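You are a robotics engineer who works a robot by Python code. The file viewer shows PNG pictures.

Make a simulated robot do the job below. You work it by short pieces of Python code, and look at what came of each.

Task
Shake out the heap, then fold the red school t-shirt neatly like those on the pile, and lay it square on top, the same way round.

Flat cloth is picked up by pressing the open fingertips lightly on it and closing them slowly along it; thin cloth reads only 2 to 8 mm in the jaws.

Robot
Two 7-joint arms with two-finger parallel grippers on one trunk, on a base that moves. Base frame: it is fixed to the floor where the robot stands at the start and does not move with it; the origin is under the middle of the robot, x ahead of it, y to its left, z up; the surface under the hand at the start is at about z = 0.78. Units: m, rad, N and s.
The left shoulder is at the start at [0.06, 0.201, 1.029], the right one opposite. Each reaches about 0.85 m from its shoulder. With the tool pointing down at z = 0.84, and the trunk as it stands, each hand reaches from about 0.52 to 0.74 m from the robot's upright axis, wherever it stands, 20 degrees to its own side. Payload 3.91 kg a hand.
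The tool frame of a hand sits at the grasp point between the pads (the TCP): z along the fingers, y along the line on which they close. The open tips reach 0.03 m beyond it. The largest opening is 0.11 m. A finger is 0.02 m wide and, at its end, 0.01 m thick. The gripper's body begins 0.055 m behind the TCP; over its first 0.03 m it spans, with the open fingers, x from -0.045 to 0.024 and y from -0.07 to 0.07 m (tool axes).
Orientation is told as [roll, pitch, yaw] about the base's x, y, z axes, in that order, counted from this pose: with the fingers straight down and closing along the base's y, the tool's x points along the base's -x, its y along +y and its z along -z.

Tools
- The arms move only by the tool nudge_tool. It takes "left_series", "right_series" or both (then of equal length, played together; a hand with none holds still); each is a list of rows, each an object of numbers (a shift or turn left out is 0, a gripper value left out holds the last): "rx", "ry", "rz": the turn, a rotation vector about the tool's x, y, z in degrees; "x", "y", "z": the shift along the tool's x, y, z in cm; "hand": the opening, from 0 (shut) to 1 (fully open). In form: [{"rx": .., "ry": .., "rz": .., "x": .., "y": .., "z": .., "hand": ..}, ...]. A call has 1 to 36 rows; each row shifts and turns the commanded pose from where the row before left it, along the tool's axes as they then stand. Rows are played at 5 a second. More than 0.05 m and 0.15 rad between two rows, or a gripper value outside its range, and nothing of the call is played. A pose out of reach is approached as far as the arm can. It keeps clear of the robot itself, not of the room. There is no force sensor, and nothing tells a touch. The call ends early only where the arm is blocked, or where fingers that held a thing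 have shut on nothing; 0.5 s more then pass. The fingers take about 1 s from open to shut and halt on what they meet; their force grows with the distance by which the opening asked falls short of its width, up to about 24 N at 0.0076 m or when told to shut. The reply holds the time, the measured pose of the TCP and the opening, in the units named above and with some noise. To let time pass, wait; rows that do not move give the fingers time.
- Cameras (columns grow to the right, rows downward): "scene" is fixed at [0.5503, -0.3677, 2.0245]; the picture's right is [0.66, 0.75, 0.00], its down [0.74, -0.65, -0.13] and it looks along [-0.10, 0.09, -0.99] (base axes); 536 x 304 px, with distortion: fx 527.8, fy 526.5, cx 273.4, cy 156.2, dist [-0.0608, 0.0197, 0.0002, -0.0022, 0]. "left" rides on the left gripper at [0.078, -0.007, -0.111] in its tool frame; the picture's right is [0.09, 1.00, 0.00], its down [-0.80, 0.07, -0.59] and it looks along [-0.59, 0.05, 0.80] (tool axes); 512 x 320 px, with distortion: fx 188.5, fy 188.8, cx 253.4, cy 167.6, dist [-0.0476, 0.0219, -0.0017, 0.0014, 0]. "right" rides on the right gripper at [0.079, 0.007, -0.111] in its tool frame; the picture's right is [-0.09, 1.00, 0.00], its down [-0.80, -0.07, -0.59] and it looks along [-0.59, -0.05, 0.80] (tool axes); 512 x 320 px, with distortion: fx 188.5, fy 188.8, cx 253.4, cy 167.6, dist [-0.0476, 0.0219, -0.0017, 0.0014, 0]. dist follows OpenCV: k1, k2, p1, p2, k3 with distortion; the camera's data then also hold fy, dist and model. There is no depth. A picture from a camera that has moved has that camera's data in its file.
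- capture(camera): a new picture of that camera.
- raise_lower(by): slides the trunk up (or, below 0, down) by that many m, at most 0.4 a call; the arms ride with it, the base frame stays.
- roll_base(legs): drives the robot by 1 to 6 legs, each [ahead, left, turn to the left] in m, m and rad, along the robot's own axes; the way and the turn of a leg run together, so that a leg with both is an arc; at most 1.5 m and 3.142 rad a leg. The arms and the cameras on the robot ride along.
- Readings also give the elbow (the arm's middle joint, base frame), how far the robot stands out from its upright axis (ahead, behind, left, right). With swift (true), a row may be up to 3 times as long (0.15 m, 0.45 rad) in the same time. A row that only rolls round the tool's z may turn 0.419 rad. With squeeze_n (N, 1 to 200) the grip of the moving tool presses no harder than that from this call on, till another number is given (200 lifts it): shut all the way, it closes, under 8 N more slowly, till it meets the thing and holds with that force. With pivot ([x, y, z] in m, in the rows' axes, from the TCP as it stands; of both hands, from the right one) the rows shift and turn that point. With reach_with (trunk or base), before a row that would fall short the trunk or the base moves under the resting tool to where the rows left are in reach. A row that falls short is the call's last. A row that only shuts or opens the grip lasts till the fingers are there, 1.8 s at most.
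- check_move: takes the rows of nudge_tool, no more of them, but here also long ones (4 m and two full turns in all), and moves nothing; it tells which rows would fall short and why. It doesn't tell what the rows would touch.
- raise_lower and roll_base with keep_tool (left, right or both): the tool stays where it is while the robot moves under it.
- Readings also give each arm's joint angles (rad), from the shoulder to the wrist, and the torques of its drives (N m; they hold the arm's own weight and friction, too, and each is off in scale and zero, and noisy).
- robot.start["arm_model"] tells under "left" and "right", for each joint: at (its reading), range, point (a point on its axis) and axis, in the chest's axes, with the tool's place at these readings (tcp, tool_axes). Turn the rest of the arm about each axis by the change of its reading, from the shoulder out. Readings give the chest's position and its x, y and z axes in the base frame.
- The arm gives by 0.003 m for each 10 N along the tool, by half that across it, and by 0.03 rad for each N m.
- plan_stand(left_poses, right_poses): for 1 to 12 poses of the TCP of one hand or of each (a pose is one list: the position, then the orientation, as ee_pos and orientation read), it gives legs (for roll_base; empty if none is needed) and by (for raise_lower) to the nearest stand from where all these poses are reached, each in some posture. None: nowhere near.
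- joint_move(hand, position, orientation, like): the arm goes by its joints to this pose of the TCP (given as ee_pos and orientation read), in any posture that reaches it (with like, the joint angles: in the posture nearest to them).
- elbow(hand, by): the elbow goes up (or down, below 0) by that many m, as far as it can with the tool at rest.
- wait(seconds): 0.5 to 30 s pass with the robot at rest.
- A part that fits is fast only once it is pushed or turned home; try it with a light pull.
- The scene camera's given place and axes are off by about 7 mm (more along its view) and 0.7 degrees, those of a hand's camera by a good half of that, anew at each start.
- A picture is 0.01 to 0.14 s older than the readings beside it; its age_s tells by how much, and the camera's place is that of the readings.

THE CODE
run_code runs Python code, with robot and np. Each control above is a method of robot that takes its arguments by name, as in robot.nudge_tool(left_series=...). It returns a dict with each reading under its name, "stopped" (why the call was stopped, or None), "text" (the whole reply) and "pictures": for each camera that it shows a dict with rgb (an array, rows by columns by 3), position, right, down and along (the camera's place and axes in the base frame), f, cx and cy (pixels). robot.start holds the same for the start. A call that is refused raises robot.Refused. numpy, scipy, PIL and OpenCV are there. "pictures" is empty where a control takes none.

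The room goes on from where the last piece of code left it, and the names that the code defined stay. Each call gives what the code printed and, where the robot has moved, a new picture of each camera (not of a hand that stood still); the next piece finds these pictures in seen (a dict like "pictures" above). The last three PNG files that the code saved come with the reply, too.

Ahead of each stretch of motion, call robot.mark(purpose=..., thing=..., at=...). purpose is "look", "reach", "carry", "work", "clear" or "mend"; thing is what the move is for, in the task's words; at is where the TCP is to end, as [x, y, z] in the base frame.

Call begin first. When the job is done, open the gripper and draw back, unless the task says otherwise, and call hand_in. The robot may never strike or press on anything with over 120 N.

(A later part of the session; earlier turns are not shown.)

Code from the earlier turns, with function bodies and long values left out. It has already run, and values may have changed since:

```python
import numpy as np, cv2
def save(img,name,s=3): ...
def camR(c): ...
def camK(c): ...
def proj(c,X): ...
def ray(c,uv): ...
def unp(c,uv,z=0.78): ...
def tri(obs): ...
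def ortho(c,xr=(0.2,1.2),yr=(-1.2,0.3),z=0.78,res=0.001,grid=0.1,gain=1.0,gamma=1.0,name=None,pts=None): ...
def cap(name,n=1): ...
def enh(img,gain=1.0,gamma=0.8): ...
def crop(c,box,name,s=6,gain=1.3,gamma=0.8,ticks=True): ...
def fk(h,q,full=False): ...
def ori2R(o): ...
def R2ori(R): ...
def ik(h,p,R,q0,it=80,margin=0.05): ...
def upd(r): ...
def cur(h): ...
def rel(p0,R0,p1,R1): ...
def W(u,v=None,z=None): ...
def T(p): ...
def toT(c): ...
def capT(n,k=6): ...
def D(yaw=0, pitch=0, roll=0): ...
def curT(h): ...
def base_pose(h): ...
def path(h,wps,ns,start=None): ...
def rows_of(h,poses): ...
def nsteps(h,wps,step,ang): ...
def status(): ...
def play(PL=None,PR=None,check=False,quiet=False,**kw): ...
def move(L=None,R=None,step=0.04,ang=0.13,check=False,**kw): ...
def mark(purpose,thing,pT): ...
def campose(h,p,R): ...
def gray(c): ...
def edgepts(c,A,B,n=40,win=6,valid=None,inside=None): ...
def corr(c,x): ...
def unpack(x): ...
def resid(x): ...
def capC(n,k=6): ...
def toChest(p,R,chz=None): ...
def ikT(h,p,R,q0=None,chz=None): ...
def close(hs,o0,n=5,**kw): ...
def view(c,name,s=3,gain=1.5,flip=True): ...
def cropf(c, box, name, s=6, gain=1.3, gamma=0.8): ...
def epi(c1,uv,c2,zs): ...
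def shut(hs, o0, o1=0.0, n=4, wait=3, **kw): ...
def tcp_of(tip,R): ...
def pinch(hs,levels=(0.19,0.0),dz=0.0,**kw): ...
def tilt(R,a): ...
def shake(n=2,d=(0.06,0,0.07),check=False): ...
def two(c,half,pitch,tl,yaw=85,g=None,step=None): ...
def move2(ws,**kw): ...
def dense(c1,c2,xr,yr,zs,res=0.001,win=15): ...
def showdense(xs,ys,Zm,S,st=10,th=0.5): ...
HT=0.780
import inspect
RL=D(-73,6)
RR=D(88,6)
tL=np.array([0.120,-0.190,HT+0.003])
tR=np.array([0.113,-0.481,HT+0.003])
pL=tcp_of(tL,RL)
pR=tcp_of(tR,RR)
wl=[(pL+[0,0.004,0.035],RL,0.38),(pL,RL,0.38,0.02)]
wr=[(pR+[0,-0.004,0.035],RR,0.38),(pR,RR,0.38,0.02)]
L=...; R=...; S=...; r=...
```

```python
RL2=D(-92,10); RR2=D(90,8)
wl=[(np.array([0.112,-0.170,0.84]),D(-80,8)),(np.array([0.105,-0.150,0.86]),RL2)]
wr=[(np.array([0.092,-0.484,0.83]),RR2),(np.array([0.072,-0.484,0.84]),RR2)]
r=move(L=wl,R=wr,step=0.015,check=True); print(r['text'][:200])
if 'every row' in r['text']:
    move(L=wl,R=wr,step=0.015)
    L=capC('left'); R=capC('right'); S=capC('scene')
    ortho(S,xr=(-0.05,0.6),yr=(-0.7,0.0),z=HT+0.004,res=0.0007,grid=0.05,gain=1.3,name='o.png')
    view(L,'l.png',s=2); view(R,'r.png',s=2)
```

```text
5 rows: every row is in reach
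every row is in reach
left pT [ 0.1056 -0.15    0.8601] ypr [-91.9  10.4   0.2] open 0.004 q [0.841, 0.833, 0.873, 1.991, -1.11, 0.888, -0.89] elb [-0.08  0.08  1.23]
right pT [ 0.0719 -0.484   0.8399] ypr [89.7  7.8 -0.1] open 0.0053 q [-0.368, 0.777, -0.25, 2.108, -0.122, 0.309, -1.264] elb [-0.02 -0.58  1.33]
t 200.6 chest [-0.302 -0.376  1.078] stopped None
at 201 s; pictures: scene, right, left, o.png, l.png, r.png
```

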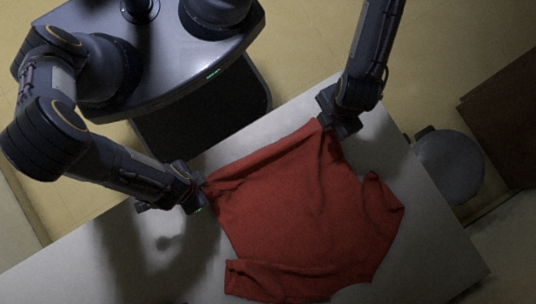

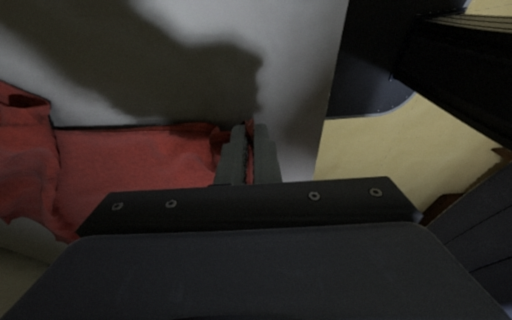

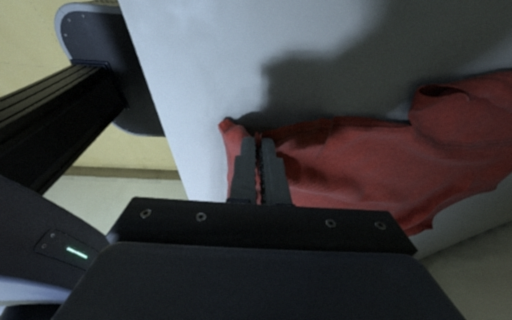

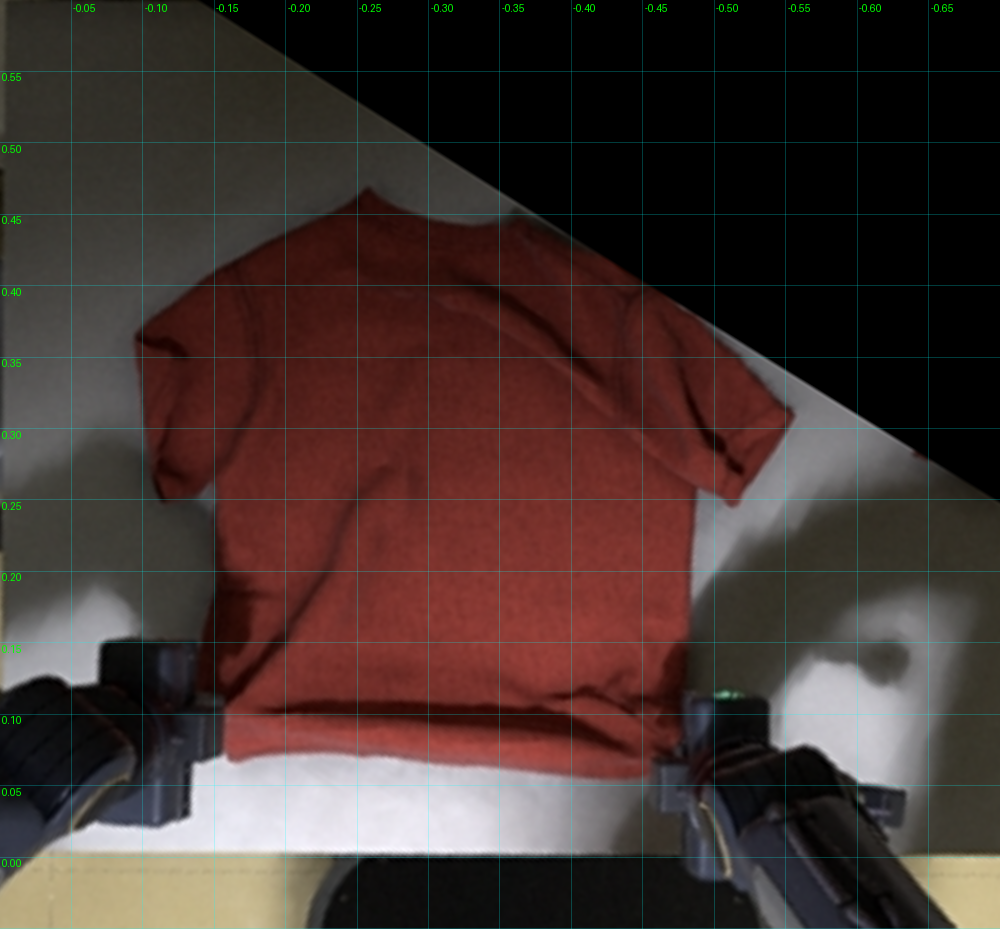

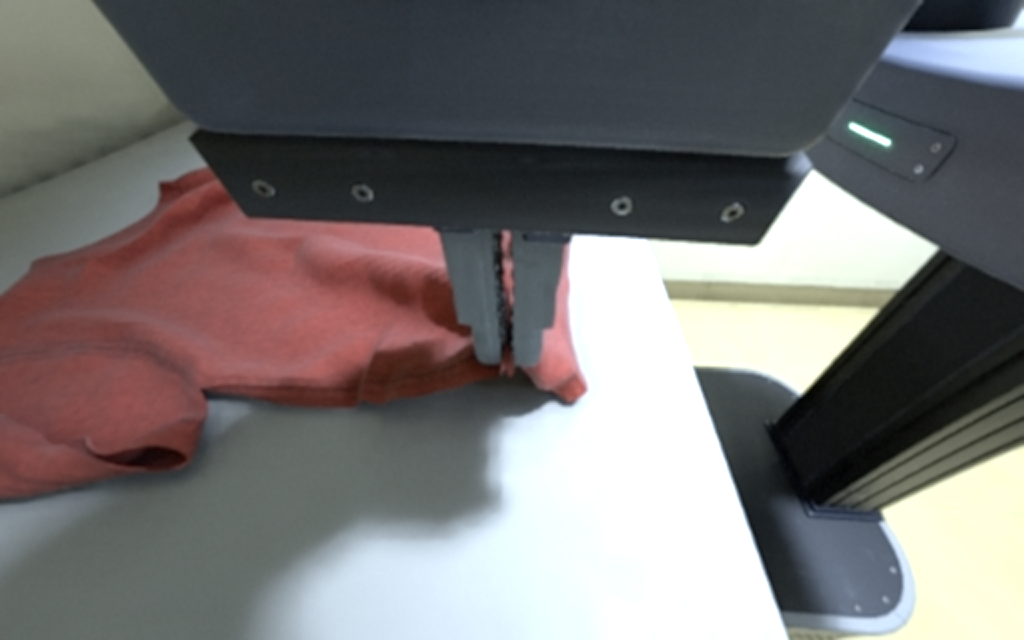

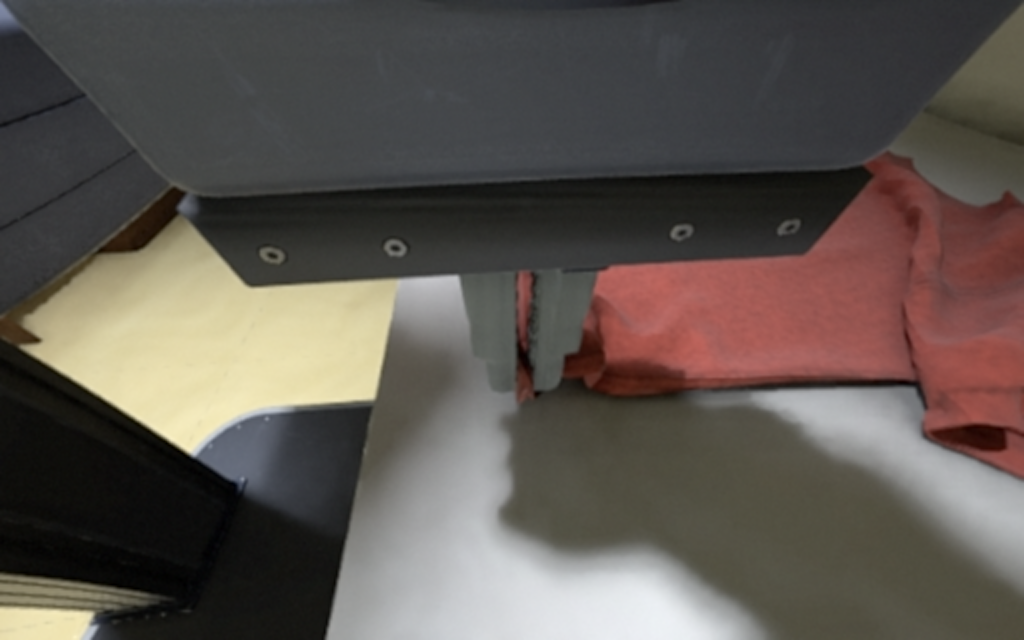

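```python
cropf(R,(200,120,360,220),'r.png',s=6)
cropf(L,(170,120,330,220),'l.png',s=6)
ortho(S,xr=(0.0,0.3),yr=(-0.54,-0.10),z=HT+0.01,res=0.0004,grid=0.05,gain=1.6,name='o.png')
```

```text
at 201 s; pictures: r.png, l.png, o.png
```

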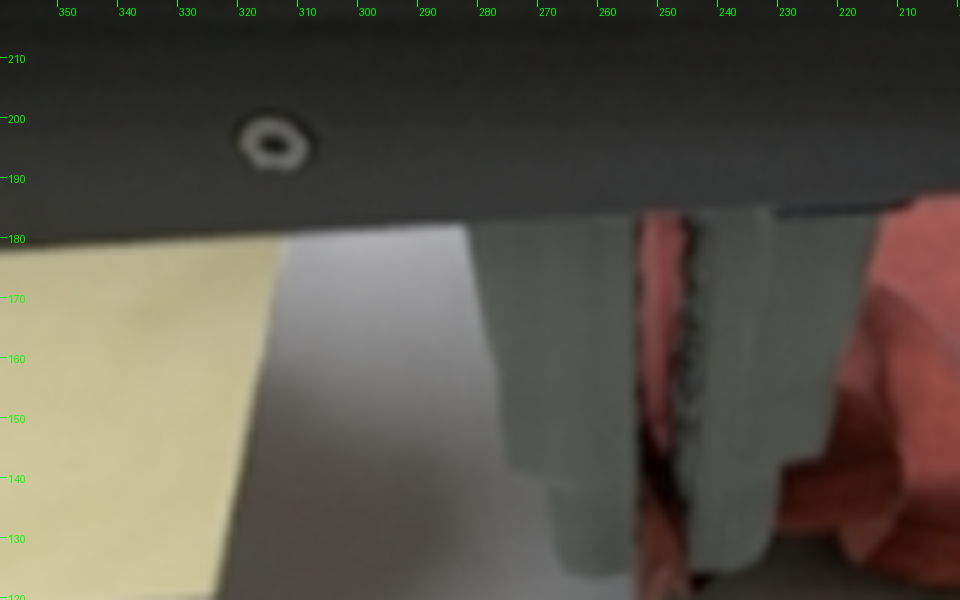

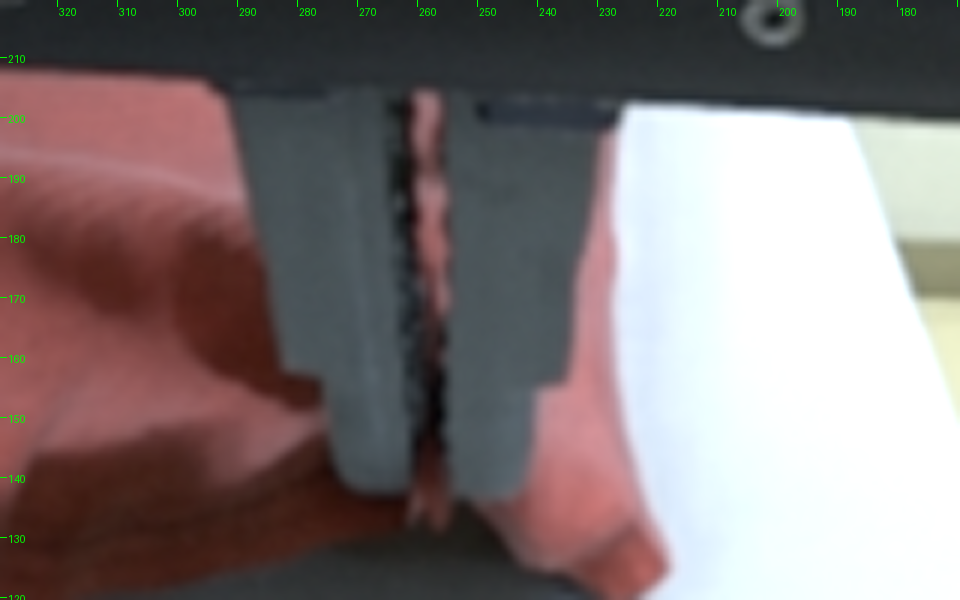

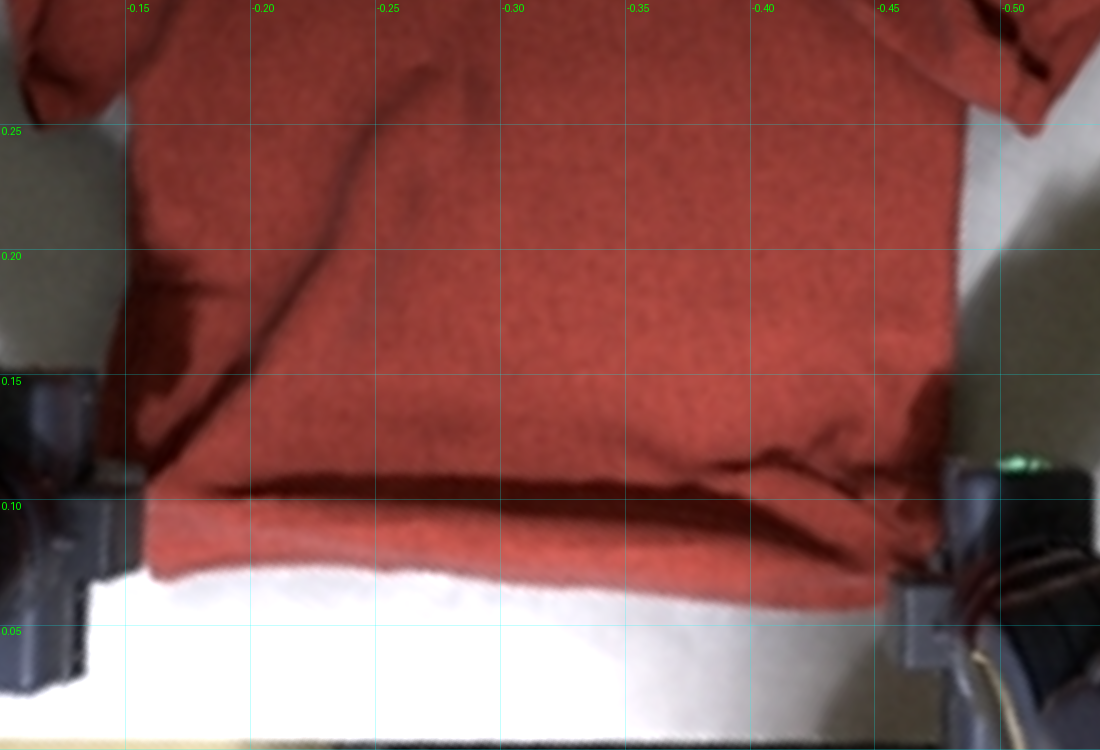

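```python
wl=[(np.array([0.108,-0.150,0.915]),D(-90,12))]
wr=[(np.array([0.085,-0.486,0.915]),D(90,12))]
r=move(L=wl,R=wr,step=0.025,check=True); print(r['text'][:200])
if 'every row' in r['text']:
    move(L=wl,R=wr,step=0.025)
    L=capC('left'); R=capC('right'); S=capC('scene')
    ortho(S,xr=(-0.05,0.6),yr=(-0.7,0.0),z=HT+0.004,res=0.0007,grid=0.05,gain=1.3,name='o.png')
    cropf(R,(120,70,330,200),'r.png',s=5)
    cropf(L,(180,70,390,210),'l.png',s=5)
```

```text
4 rows: every row is in reach
every row is in reach
left pT [ 0.1089 -0.1494  0.9143] ypr [-90.1  12.2   0.1] open 0.004 q [0.901, 0.733, 1.011, 1.972, -0.949, 0.979, -0.951] elb [-0.1   0.08  1.25]
right pT [ 0.0852 -0.4867  0.9146] ypr [90.1 11.8  0. ] open 0.0053 q [-0.349, 0.557, -0.209, 2.07, -0.061, 0.548, -1.347] elb [-0.08 -0.62  1.37]
t 202.2 chest [-0.302 -0.377  1.078] stopped None
at 203 s; pictures: scene, right, left, o.png, r.png, l.png
```

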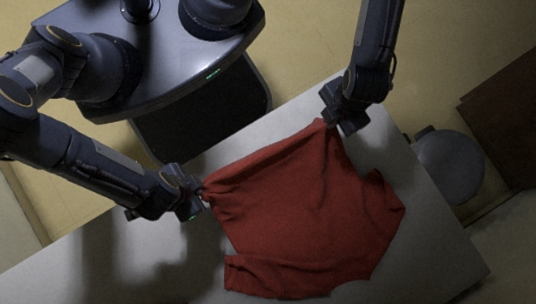

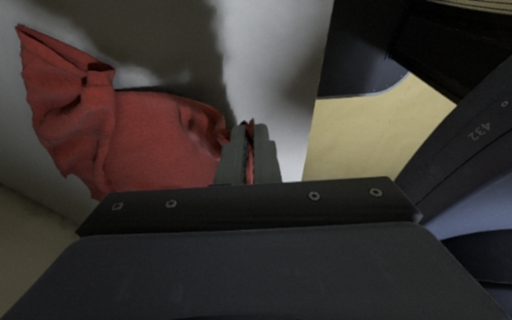

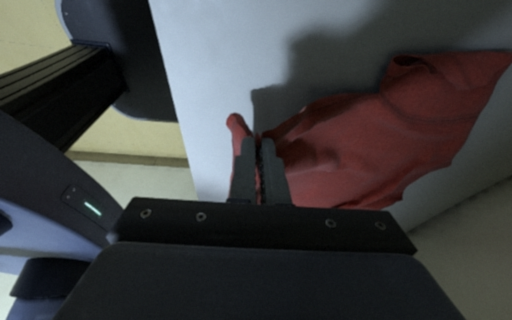

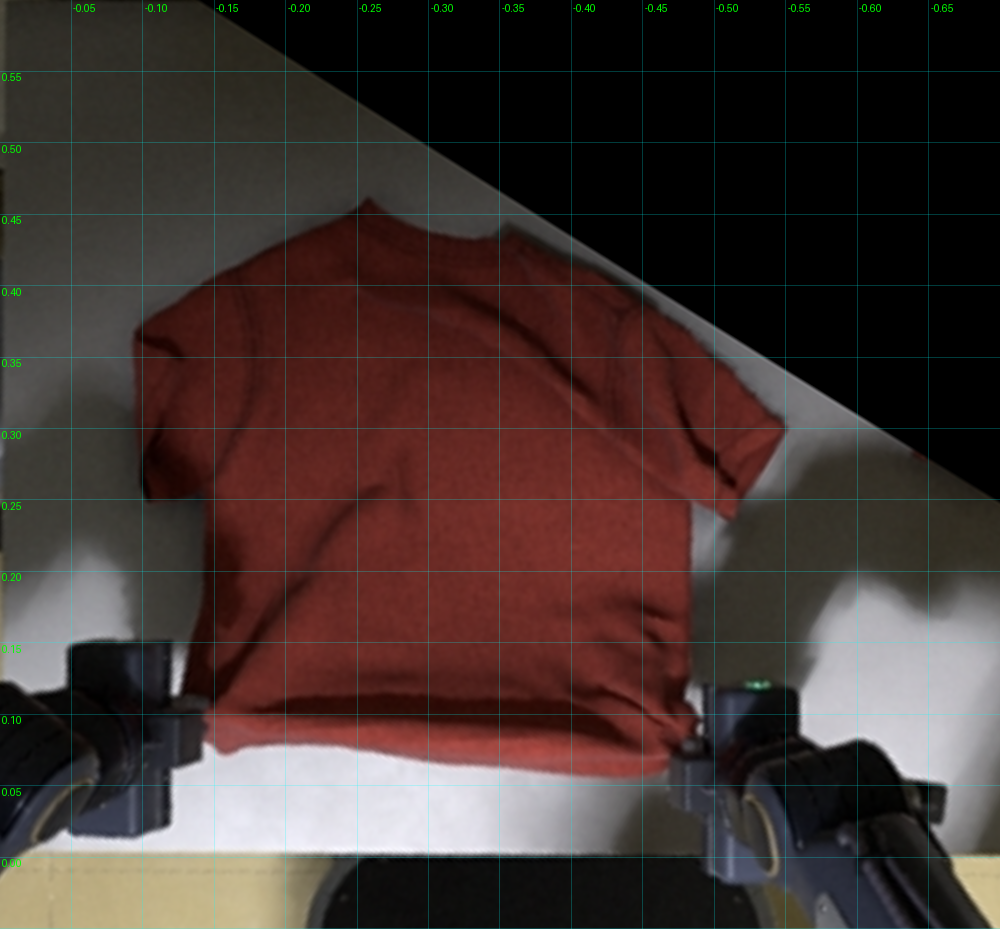

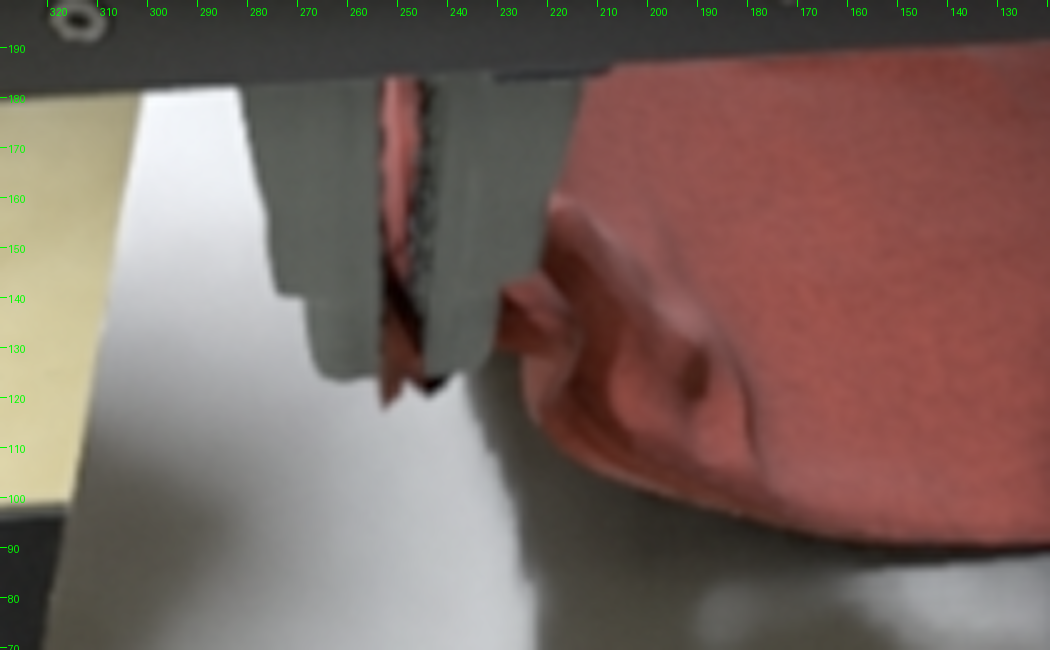

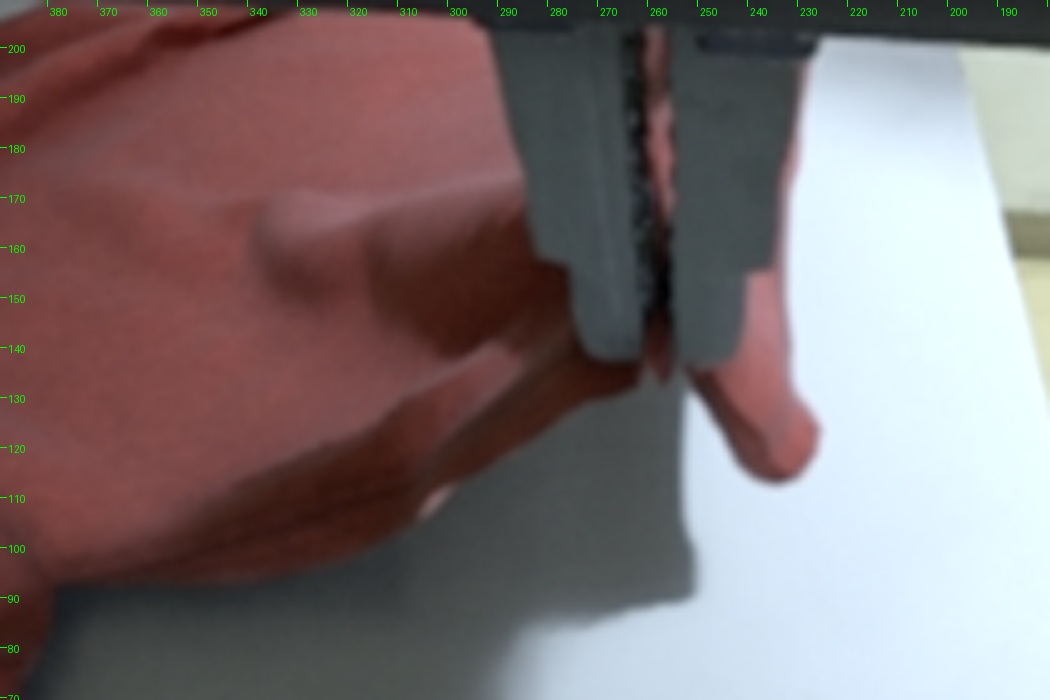

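```python
RLa=tilt(D(-90,10),-8); RRa=tilt(D(90,10),18)
def tp(u,v,h,Rm): return tcp_of(np.array([u,v,HT+h]),Rm)
wl=[(tp(0.078,-0.152,0.065,RLa),RLa),(tp(0.078,-0.153,0.035,RLa),RLa),(tp(0.085,-0.154,0.008,RLa),RLa)]
wr=[(tp(0.068,-0.484,0.065,RRa),RRa),(tp(0.060,-0.483,0.035,RRa),RRa),(tp(0.058,-0.483,0.010,RRa),RRa)]
r=move(L=wl,R=wr,step=0.02,check=True); print(r['text'][:400])
if 'every row' in r['text']:
    move(L=wl,R=wr,step=0.02)
    L=capC('left'); R=capC('right'); S=capC('scene')
    ortho(S,xr=(-0.05,0.6),yr=(-0.7,0.0),z=HT+0.004,res=0.0007,grid=0.05,gain=1.3,name='o.png')
    cropf(R,(120,70,330,200),'r.png',s=5)
    cropf(L,(180,70,390,210),'l.png',s=5)
```

```text
7 rows: every row is in reach
every row is in reach
left pT [ 0.0904 -0.1493  0.8169] ypr [-88.8  10.1  -7.9] open 0.004 q [0.81, 0.951, 0.787, 1.932, -1.114, 0.944, -0.873] elb [-0.05  0.08  1.19]
right pT [ 0.0491 -0.4882  0.8178] ypr [ 93.    9.5 -18.1] open 0.0053 q [-0.473, 0.874, -0.379, 2.374, -0.161, -0.339, -1.229] elb [-0.01 -0.54  1.32]
t 204.5 chest [-0.302 -0.377  1.078] stopped None
at 205 s; pictures: scene, right, left, o.png, r.png, l.png
```

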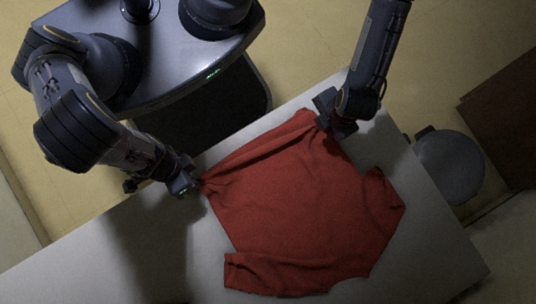

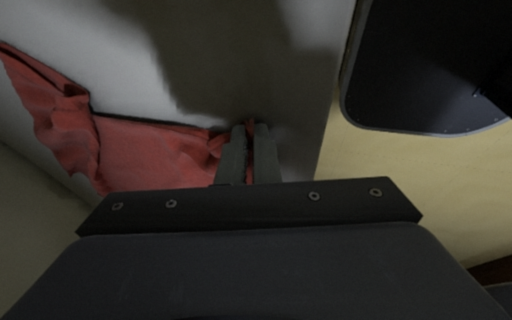

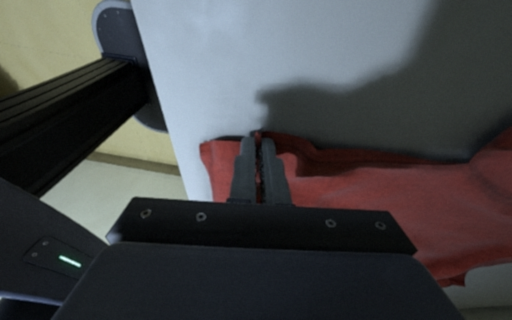

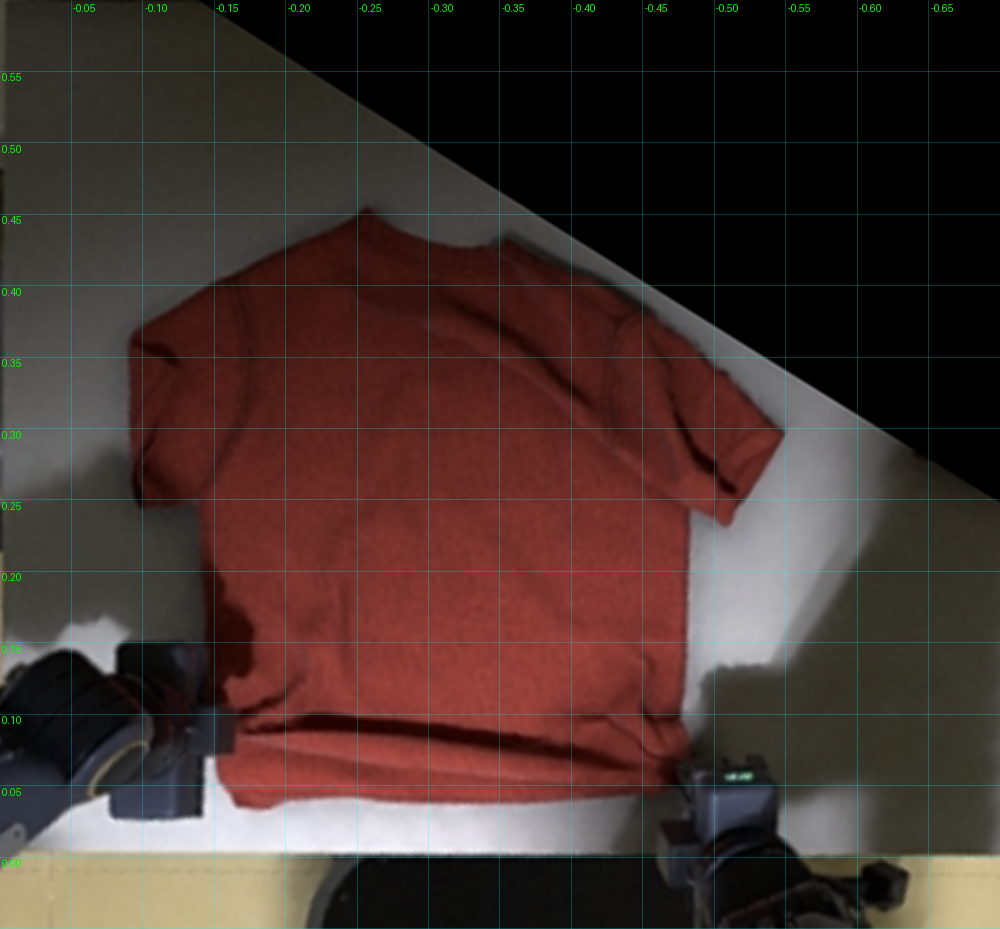

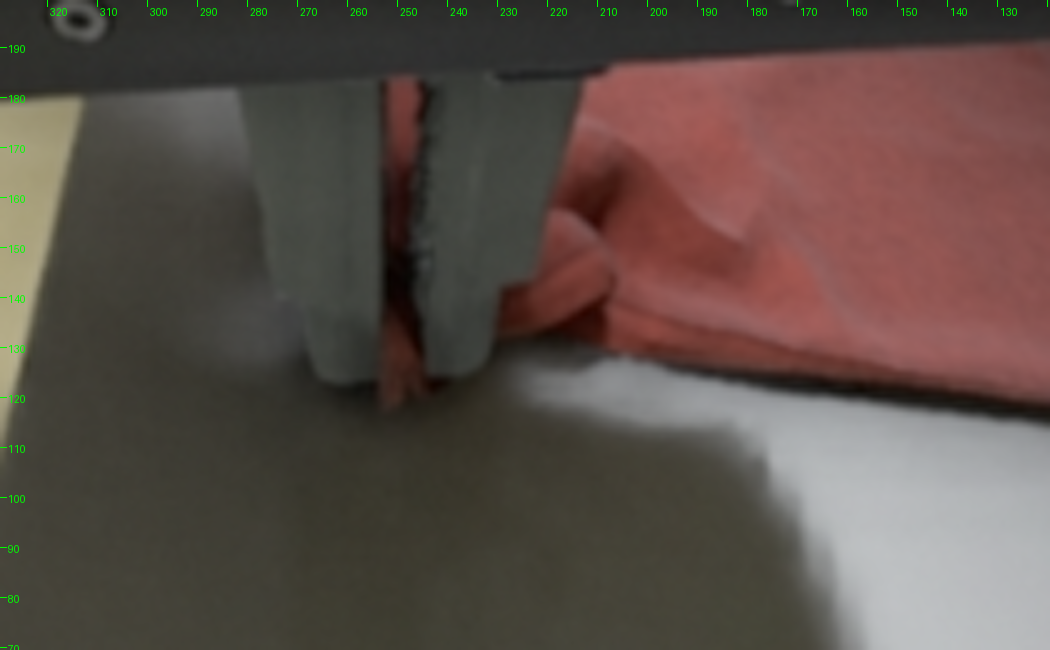

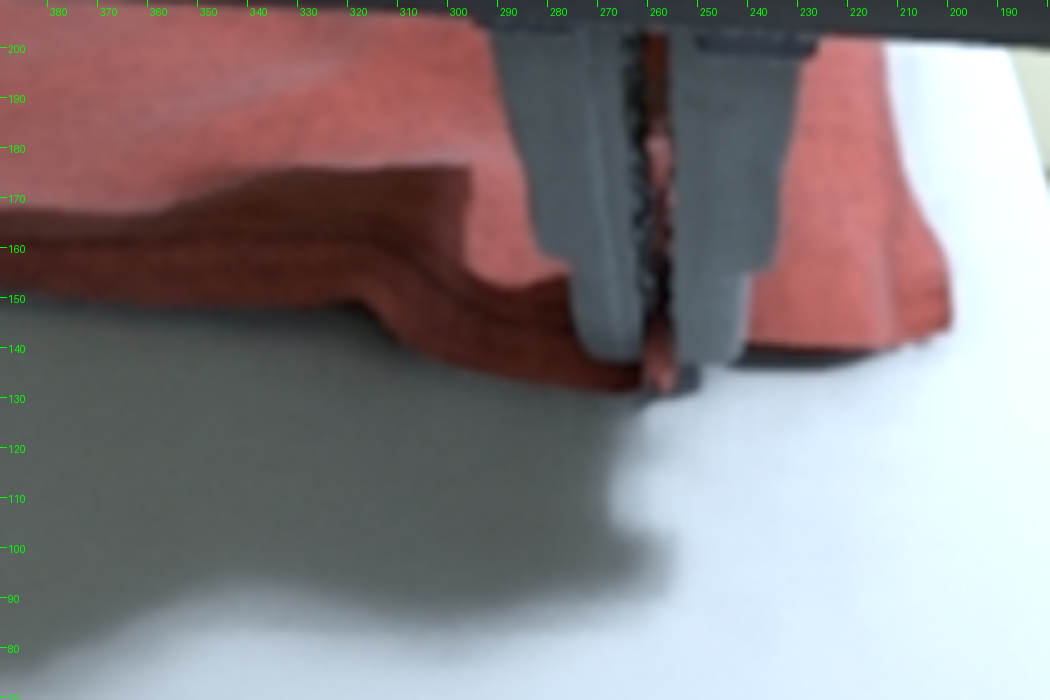

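```python
mark('clear','hem of the red t-shirt',np.array([0.10,-0.15,0.90]))
pl,Rl=base_pose('left'); pr,Rr=base_pose('right')
print(pl,pr)
cl=tp(0.085,-0.154,0.008,RLa); cr=tp(0.058,-0.483,0.010,RRa)
wl=[(cl+[-0.003,0,0.001],RLa,0.28)]; wr=[(cr+[-0.006,0,0.001],RRa,0.28)]
move(L=wl,R=wr,quiet=True)
wl=[(cl+[-0.003,0.006,0.03],RLa,0.36),(np.array([0.085,-0.16,0.90]),D(-85,10),0.38)]
wr=[(cr+[-0.004,-0.006,0.03],RRa,0.36),(np.array([0.085,-0.52,0.90]),D(85,10),0.38)]
r=move(L=wl,R=wr,step=0.025,check=True); print(r['text'][:400])
if 'every row' in r['text']:
    move(L=wl,R=wr,step=0.025)
    L=capC('left'); R=capC('right'); S=capC('scene')
    ortho(S,xr=(-0.05,0.6),yr=(-0.7,0.0),z=HT+0.004,res=0.0007,grid=0.05,gain=1.3,name='o.png')
    cropf(R,(120,70,330,200),'r.png',s=5)
    cropf(L,(180,70,390,210),'l.png',s=5)
```

```text
[ 0.0891 -0.1488  0.8173] [ 0.0489 -0.4882  0.8181]
5 rows: every row is in reach
every row is in reach
left pT [ 0.0861 -0.1596  0.8994] ypr [-85.1  10.    0.1] open 0.0429 q [0.862, 0.703, 0.946, 2.08, -1.028, 0.888, -0.752] elb [-0.1   0.07  1.26]
right pT [ 0.0856 -0.5202  0.9002] ypr [85.   9.8 -0. ] open 0.0422 q [-0.25, 0.557, -0.195, 2.094, -0.161, 0.501, -1.26] elb [-0.07 -0.64  1.36]
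t 207.2 chest [-0.302 -0.377  1.079] stopped None
at 207 s; pictures: scene, right, left, o.png, r.png, l.png
```

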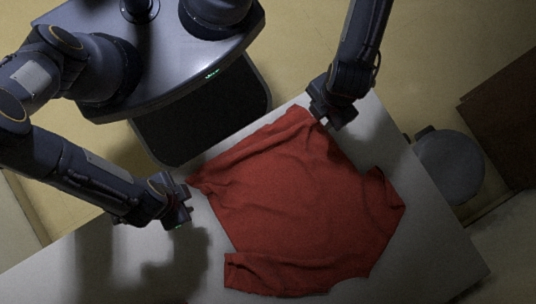

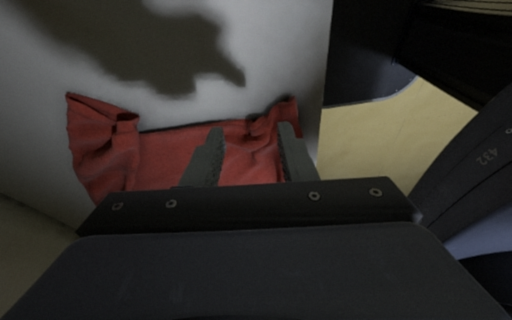

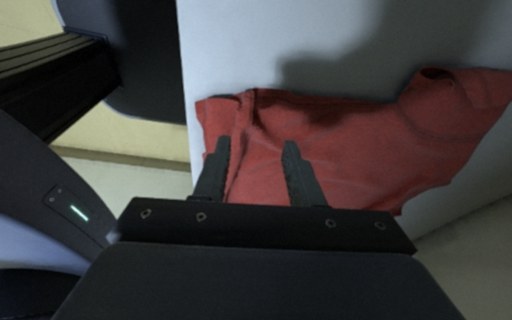

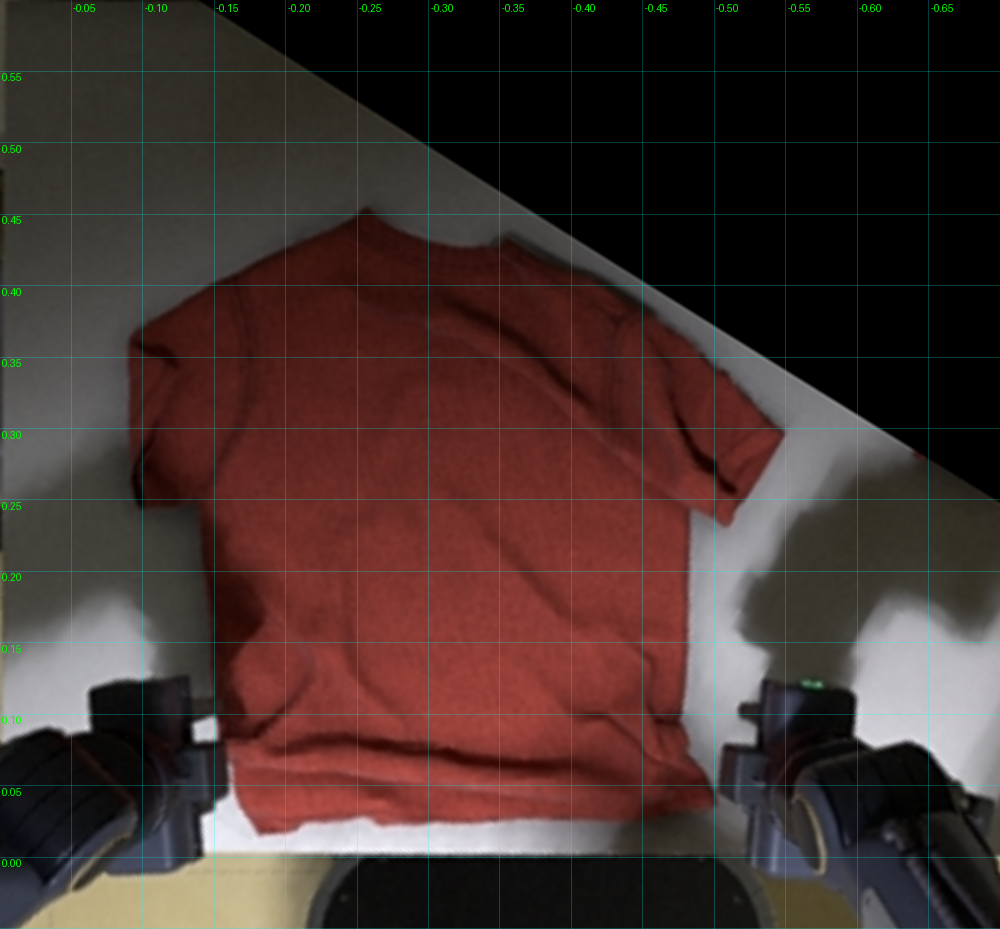

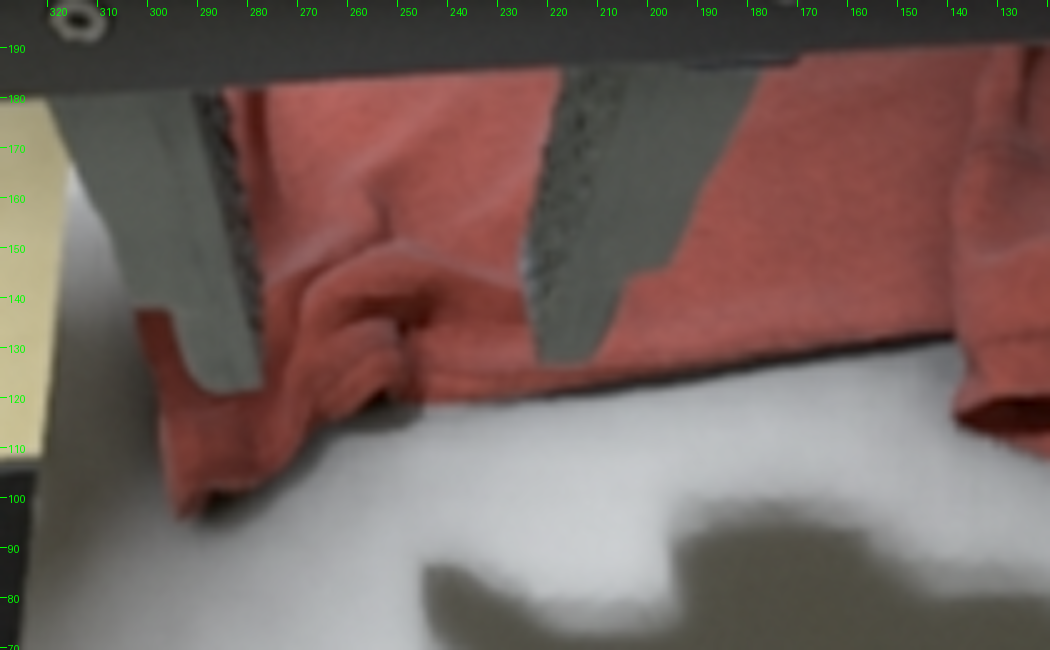

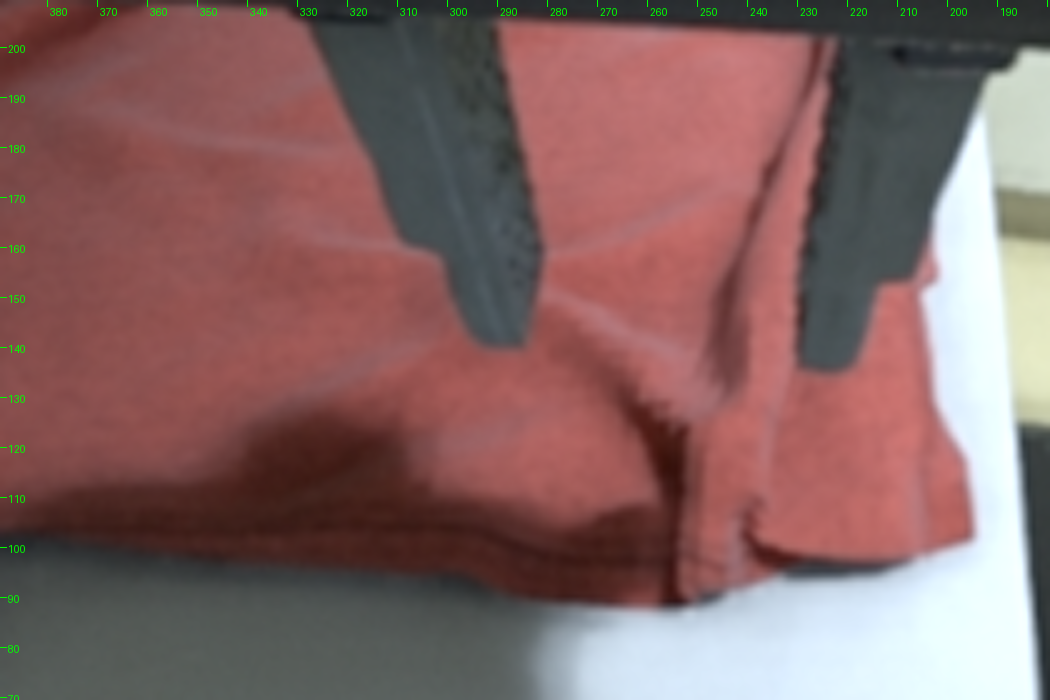

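```python
S=capC('scene',k=12)
ortho(S,xr=(-0.02,0.48),yr=(-0.58,-0.06),z=HT+0.005,res=0.0005,grid=0.05,gain=1.9,name='o.png')
ortho(R,xr=(0.0,0.40),yr=(-0.60,-0.30),z=HT+0.005,res=0.0004,grid=0.05,gain=1.5,name='r.png')
ortho(L,xr=(0.0,0.40),yr=(-0.36,-0.06),z=HT+0.005,res=0.0004,grid=0.05,gain=1.3,name='l.png')
```

```text
at 207 s; pictures: o.png, r.png, l.png
```

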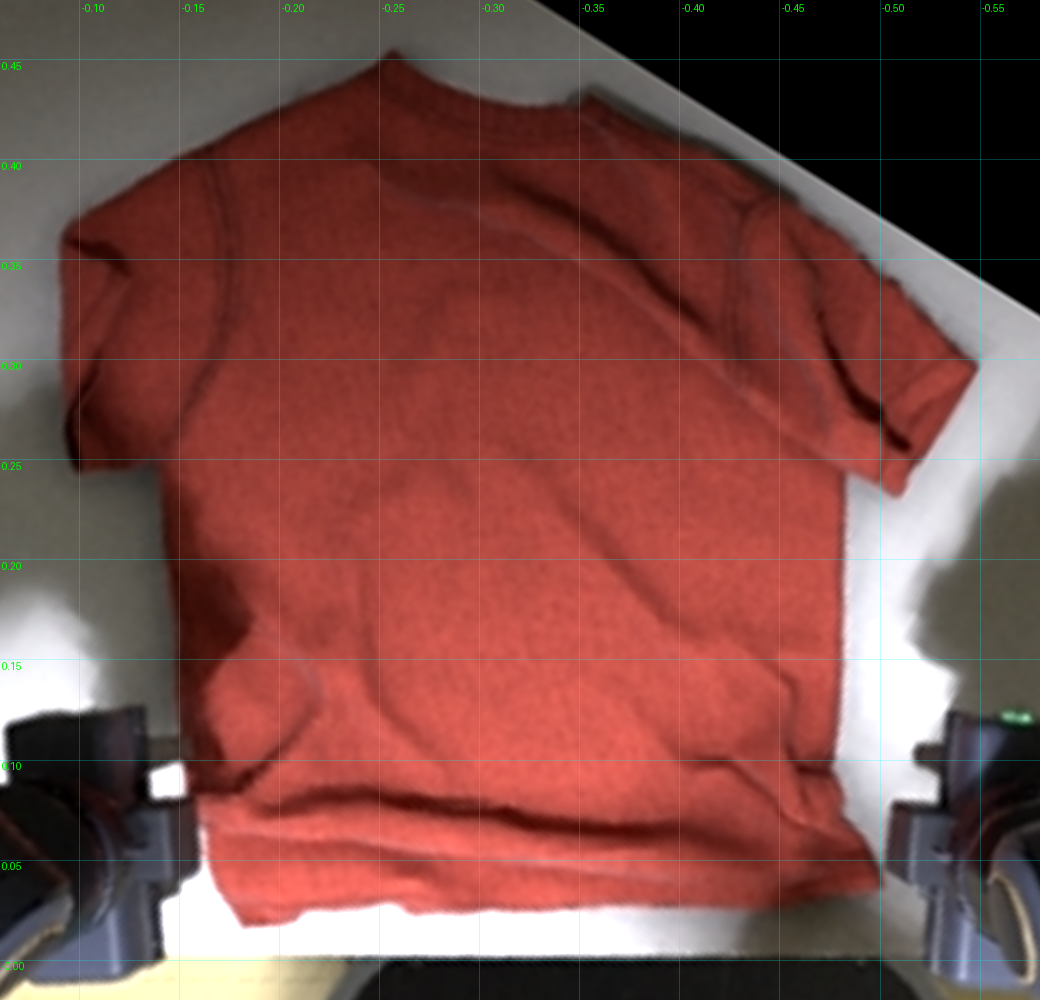

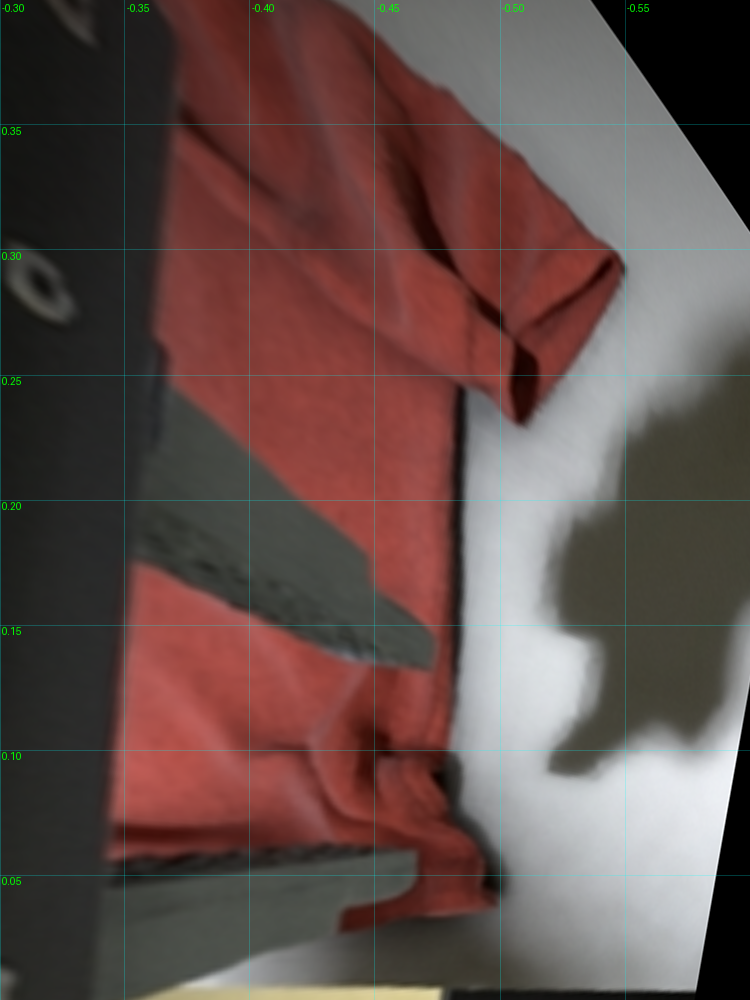

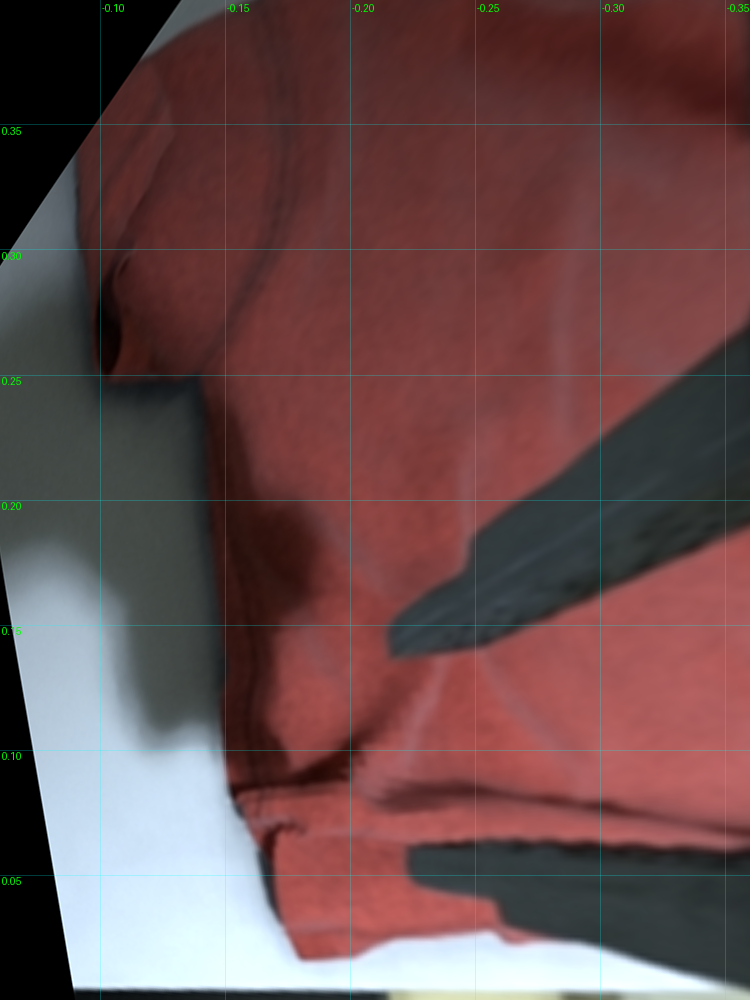

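```python
from scipy.spatial.transform import Rotation as Rot
def rotu(Rm,a): return Rot.from_rotvec([np.radians(a),0,0]).as_matrix()@Rm
print(tilt(D(0,0),20)[:,2], rotu(D(0,0),-30)[:,2])
for h in ['left','right']:
    print(h,[np.round(j['range'],2).tolist() for j in robot.start['arm_model'][h]['joints']] if 'joints' in robot.start['arm_model'][h] else robot.start['arm_model'][h].keys())
def test(wl,wr):
    r=move(L=wl,R=wr,step=0.08,ang=0.3,check=True)
    return r['text'][:500]
for yl in [-45,-20,-70]:
    RH=D(yl,3); RS=D(5,12)
    wl=[(tp(0.052,-0.482,0.06,RH),RH),(tp(0.052,-0.482,0.003,RH),RH),(tp(0.04,-0.412,0.065,rotu(RH,-18)),rotu(RH,-18)),(tp(0.04,-0.345,0.025,rotu(RH,-35)),rotu(RH,-35))]
    wr=[(tp(0.30,-0.52,0.06,RS),RS),(tp(0.30,-0.52,0.003,RS),RS),(tp(0.30,-0.405,0.10,rotu(RS,-12)),rotu(RS,-12)),(tp(0.30,-0.30,0.025,rotu(D(15,22),-25)),rotu(D(15,22),-25))]
    print(yl,test(wl,wr))
```

```text
[ 0.342   0.     -0.9397] [ 0.    -0.5   -0.866]
left dict_keys(['at', 'range', 'point', 'axis', 'slides', 'tcp', 'tool_axes'])
right dict_keys(['at', 'range', 'point', 'axis', 'slides', 'tcp', 'tool_axes'])
10 rows: every row is in reach
-45 every row is in reach
10 rows: every row is in reach
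-20 every row is in reach
10 rows: every row is in reach
-70 every row is in reach
at 207 s; pictures: scene
```

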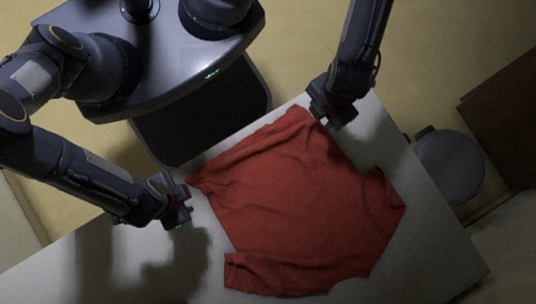

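```python
RH=D(-28,3); RS=D(3,8)
tH=np.array([0.042,-0.484]); tS=np.array([0.297,-0.522])
wl=[(tp(0.055,-0.42,0.075,RH),D(-35,5),0.3),(tp(*tH,0.035,RH),RH,0.3),(tp(*tH,0.003,RH),RH,0.3,0.018)]
wr=[(tp(0.27,-0.525,0.075,RS),D(12,8),0.32),(tp(*tS,0.035,RS),RS,0.32),(tp(*tS,0.0035,RS),RS,0.32,0.018)]
r=move(L=wl,R=wr,check=True); print(r['text'][:400])
if 'every row' in r['text']:
    mark('reach','right hem corner and right sleeve of the red t-shirt',tp(*tS,0.0035,RS))
    move(L=wl,R=wr)
    L=capC('left'); R=capC('right'); S=capC('scene')
    cropf(R,(150,70,360,200),'r.png',s=5)
    cropf(L,(150,70,360,210),'l.png',s=5)
```

```text
14 rows: every row is in reach
every row is in reach
left pT [ 0.0413 -0.4838  0.8141] ypr [-28.2   3.2   0.1] open 0.033 q [-0.339, 1.246, 0.546, 1.77, -1.26, 0.869, 1.244] elb [ 0.06 -0.24  1.22]
right pT [ 0.2932 -0.5236  0.8136] ypr [3.1 8.  0.1] open 0.0353 q [-0.38, 1.171, -0.562, 1.326, 0.267, 0.628, -0.126] elb [ 0.05 -0.51  1.24]
t 210.5 chest [-0.302 -0.378  1.079] stopped None
at 211 s; pictures: scene, right, left, r.png, l.png
```

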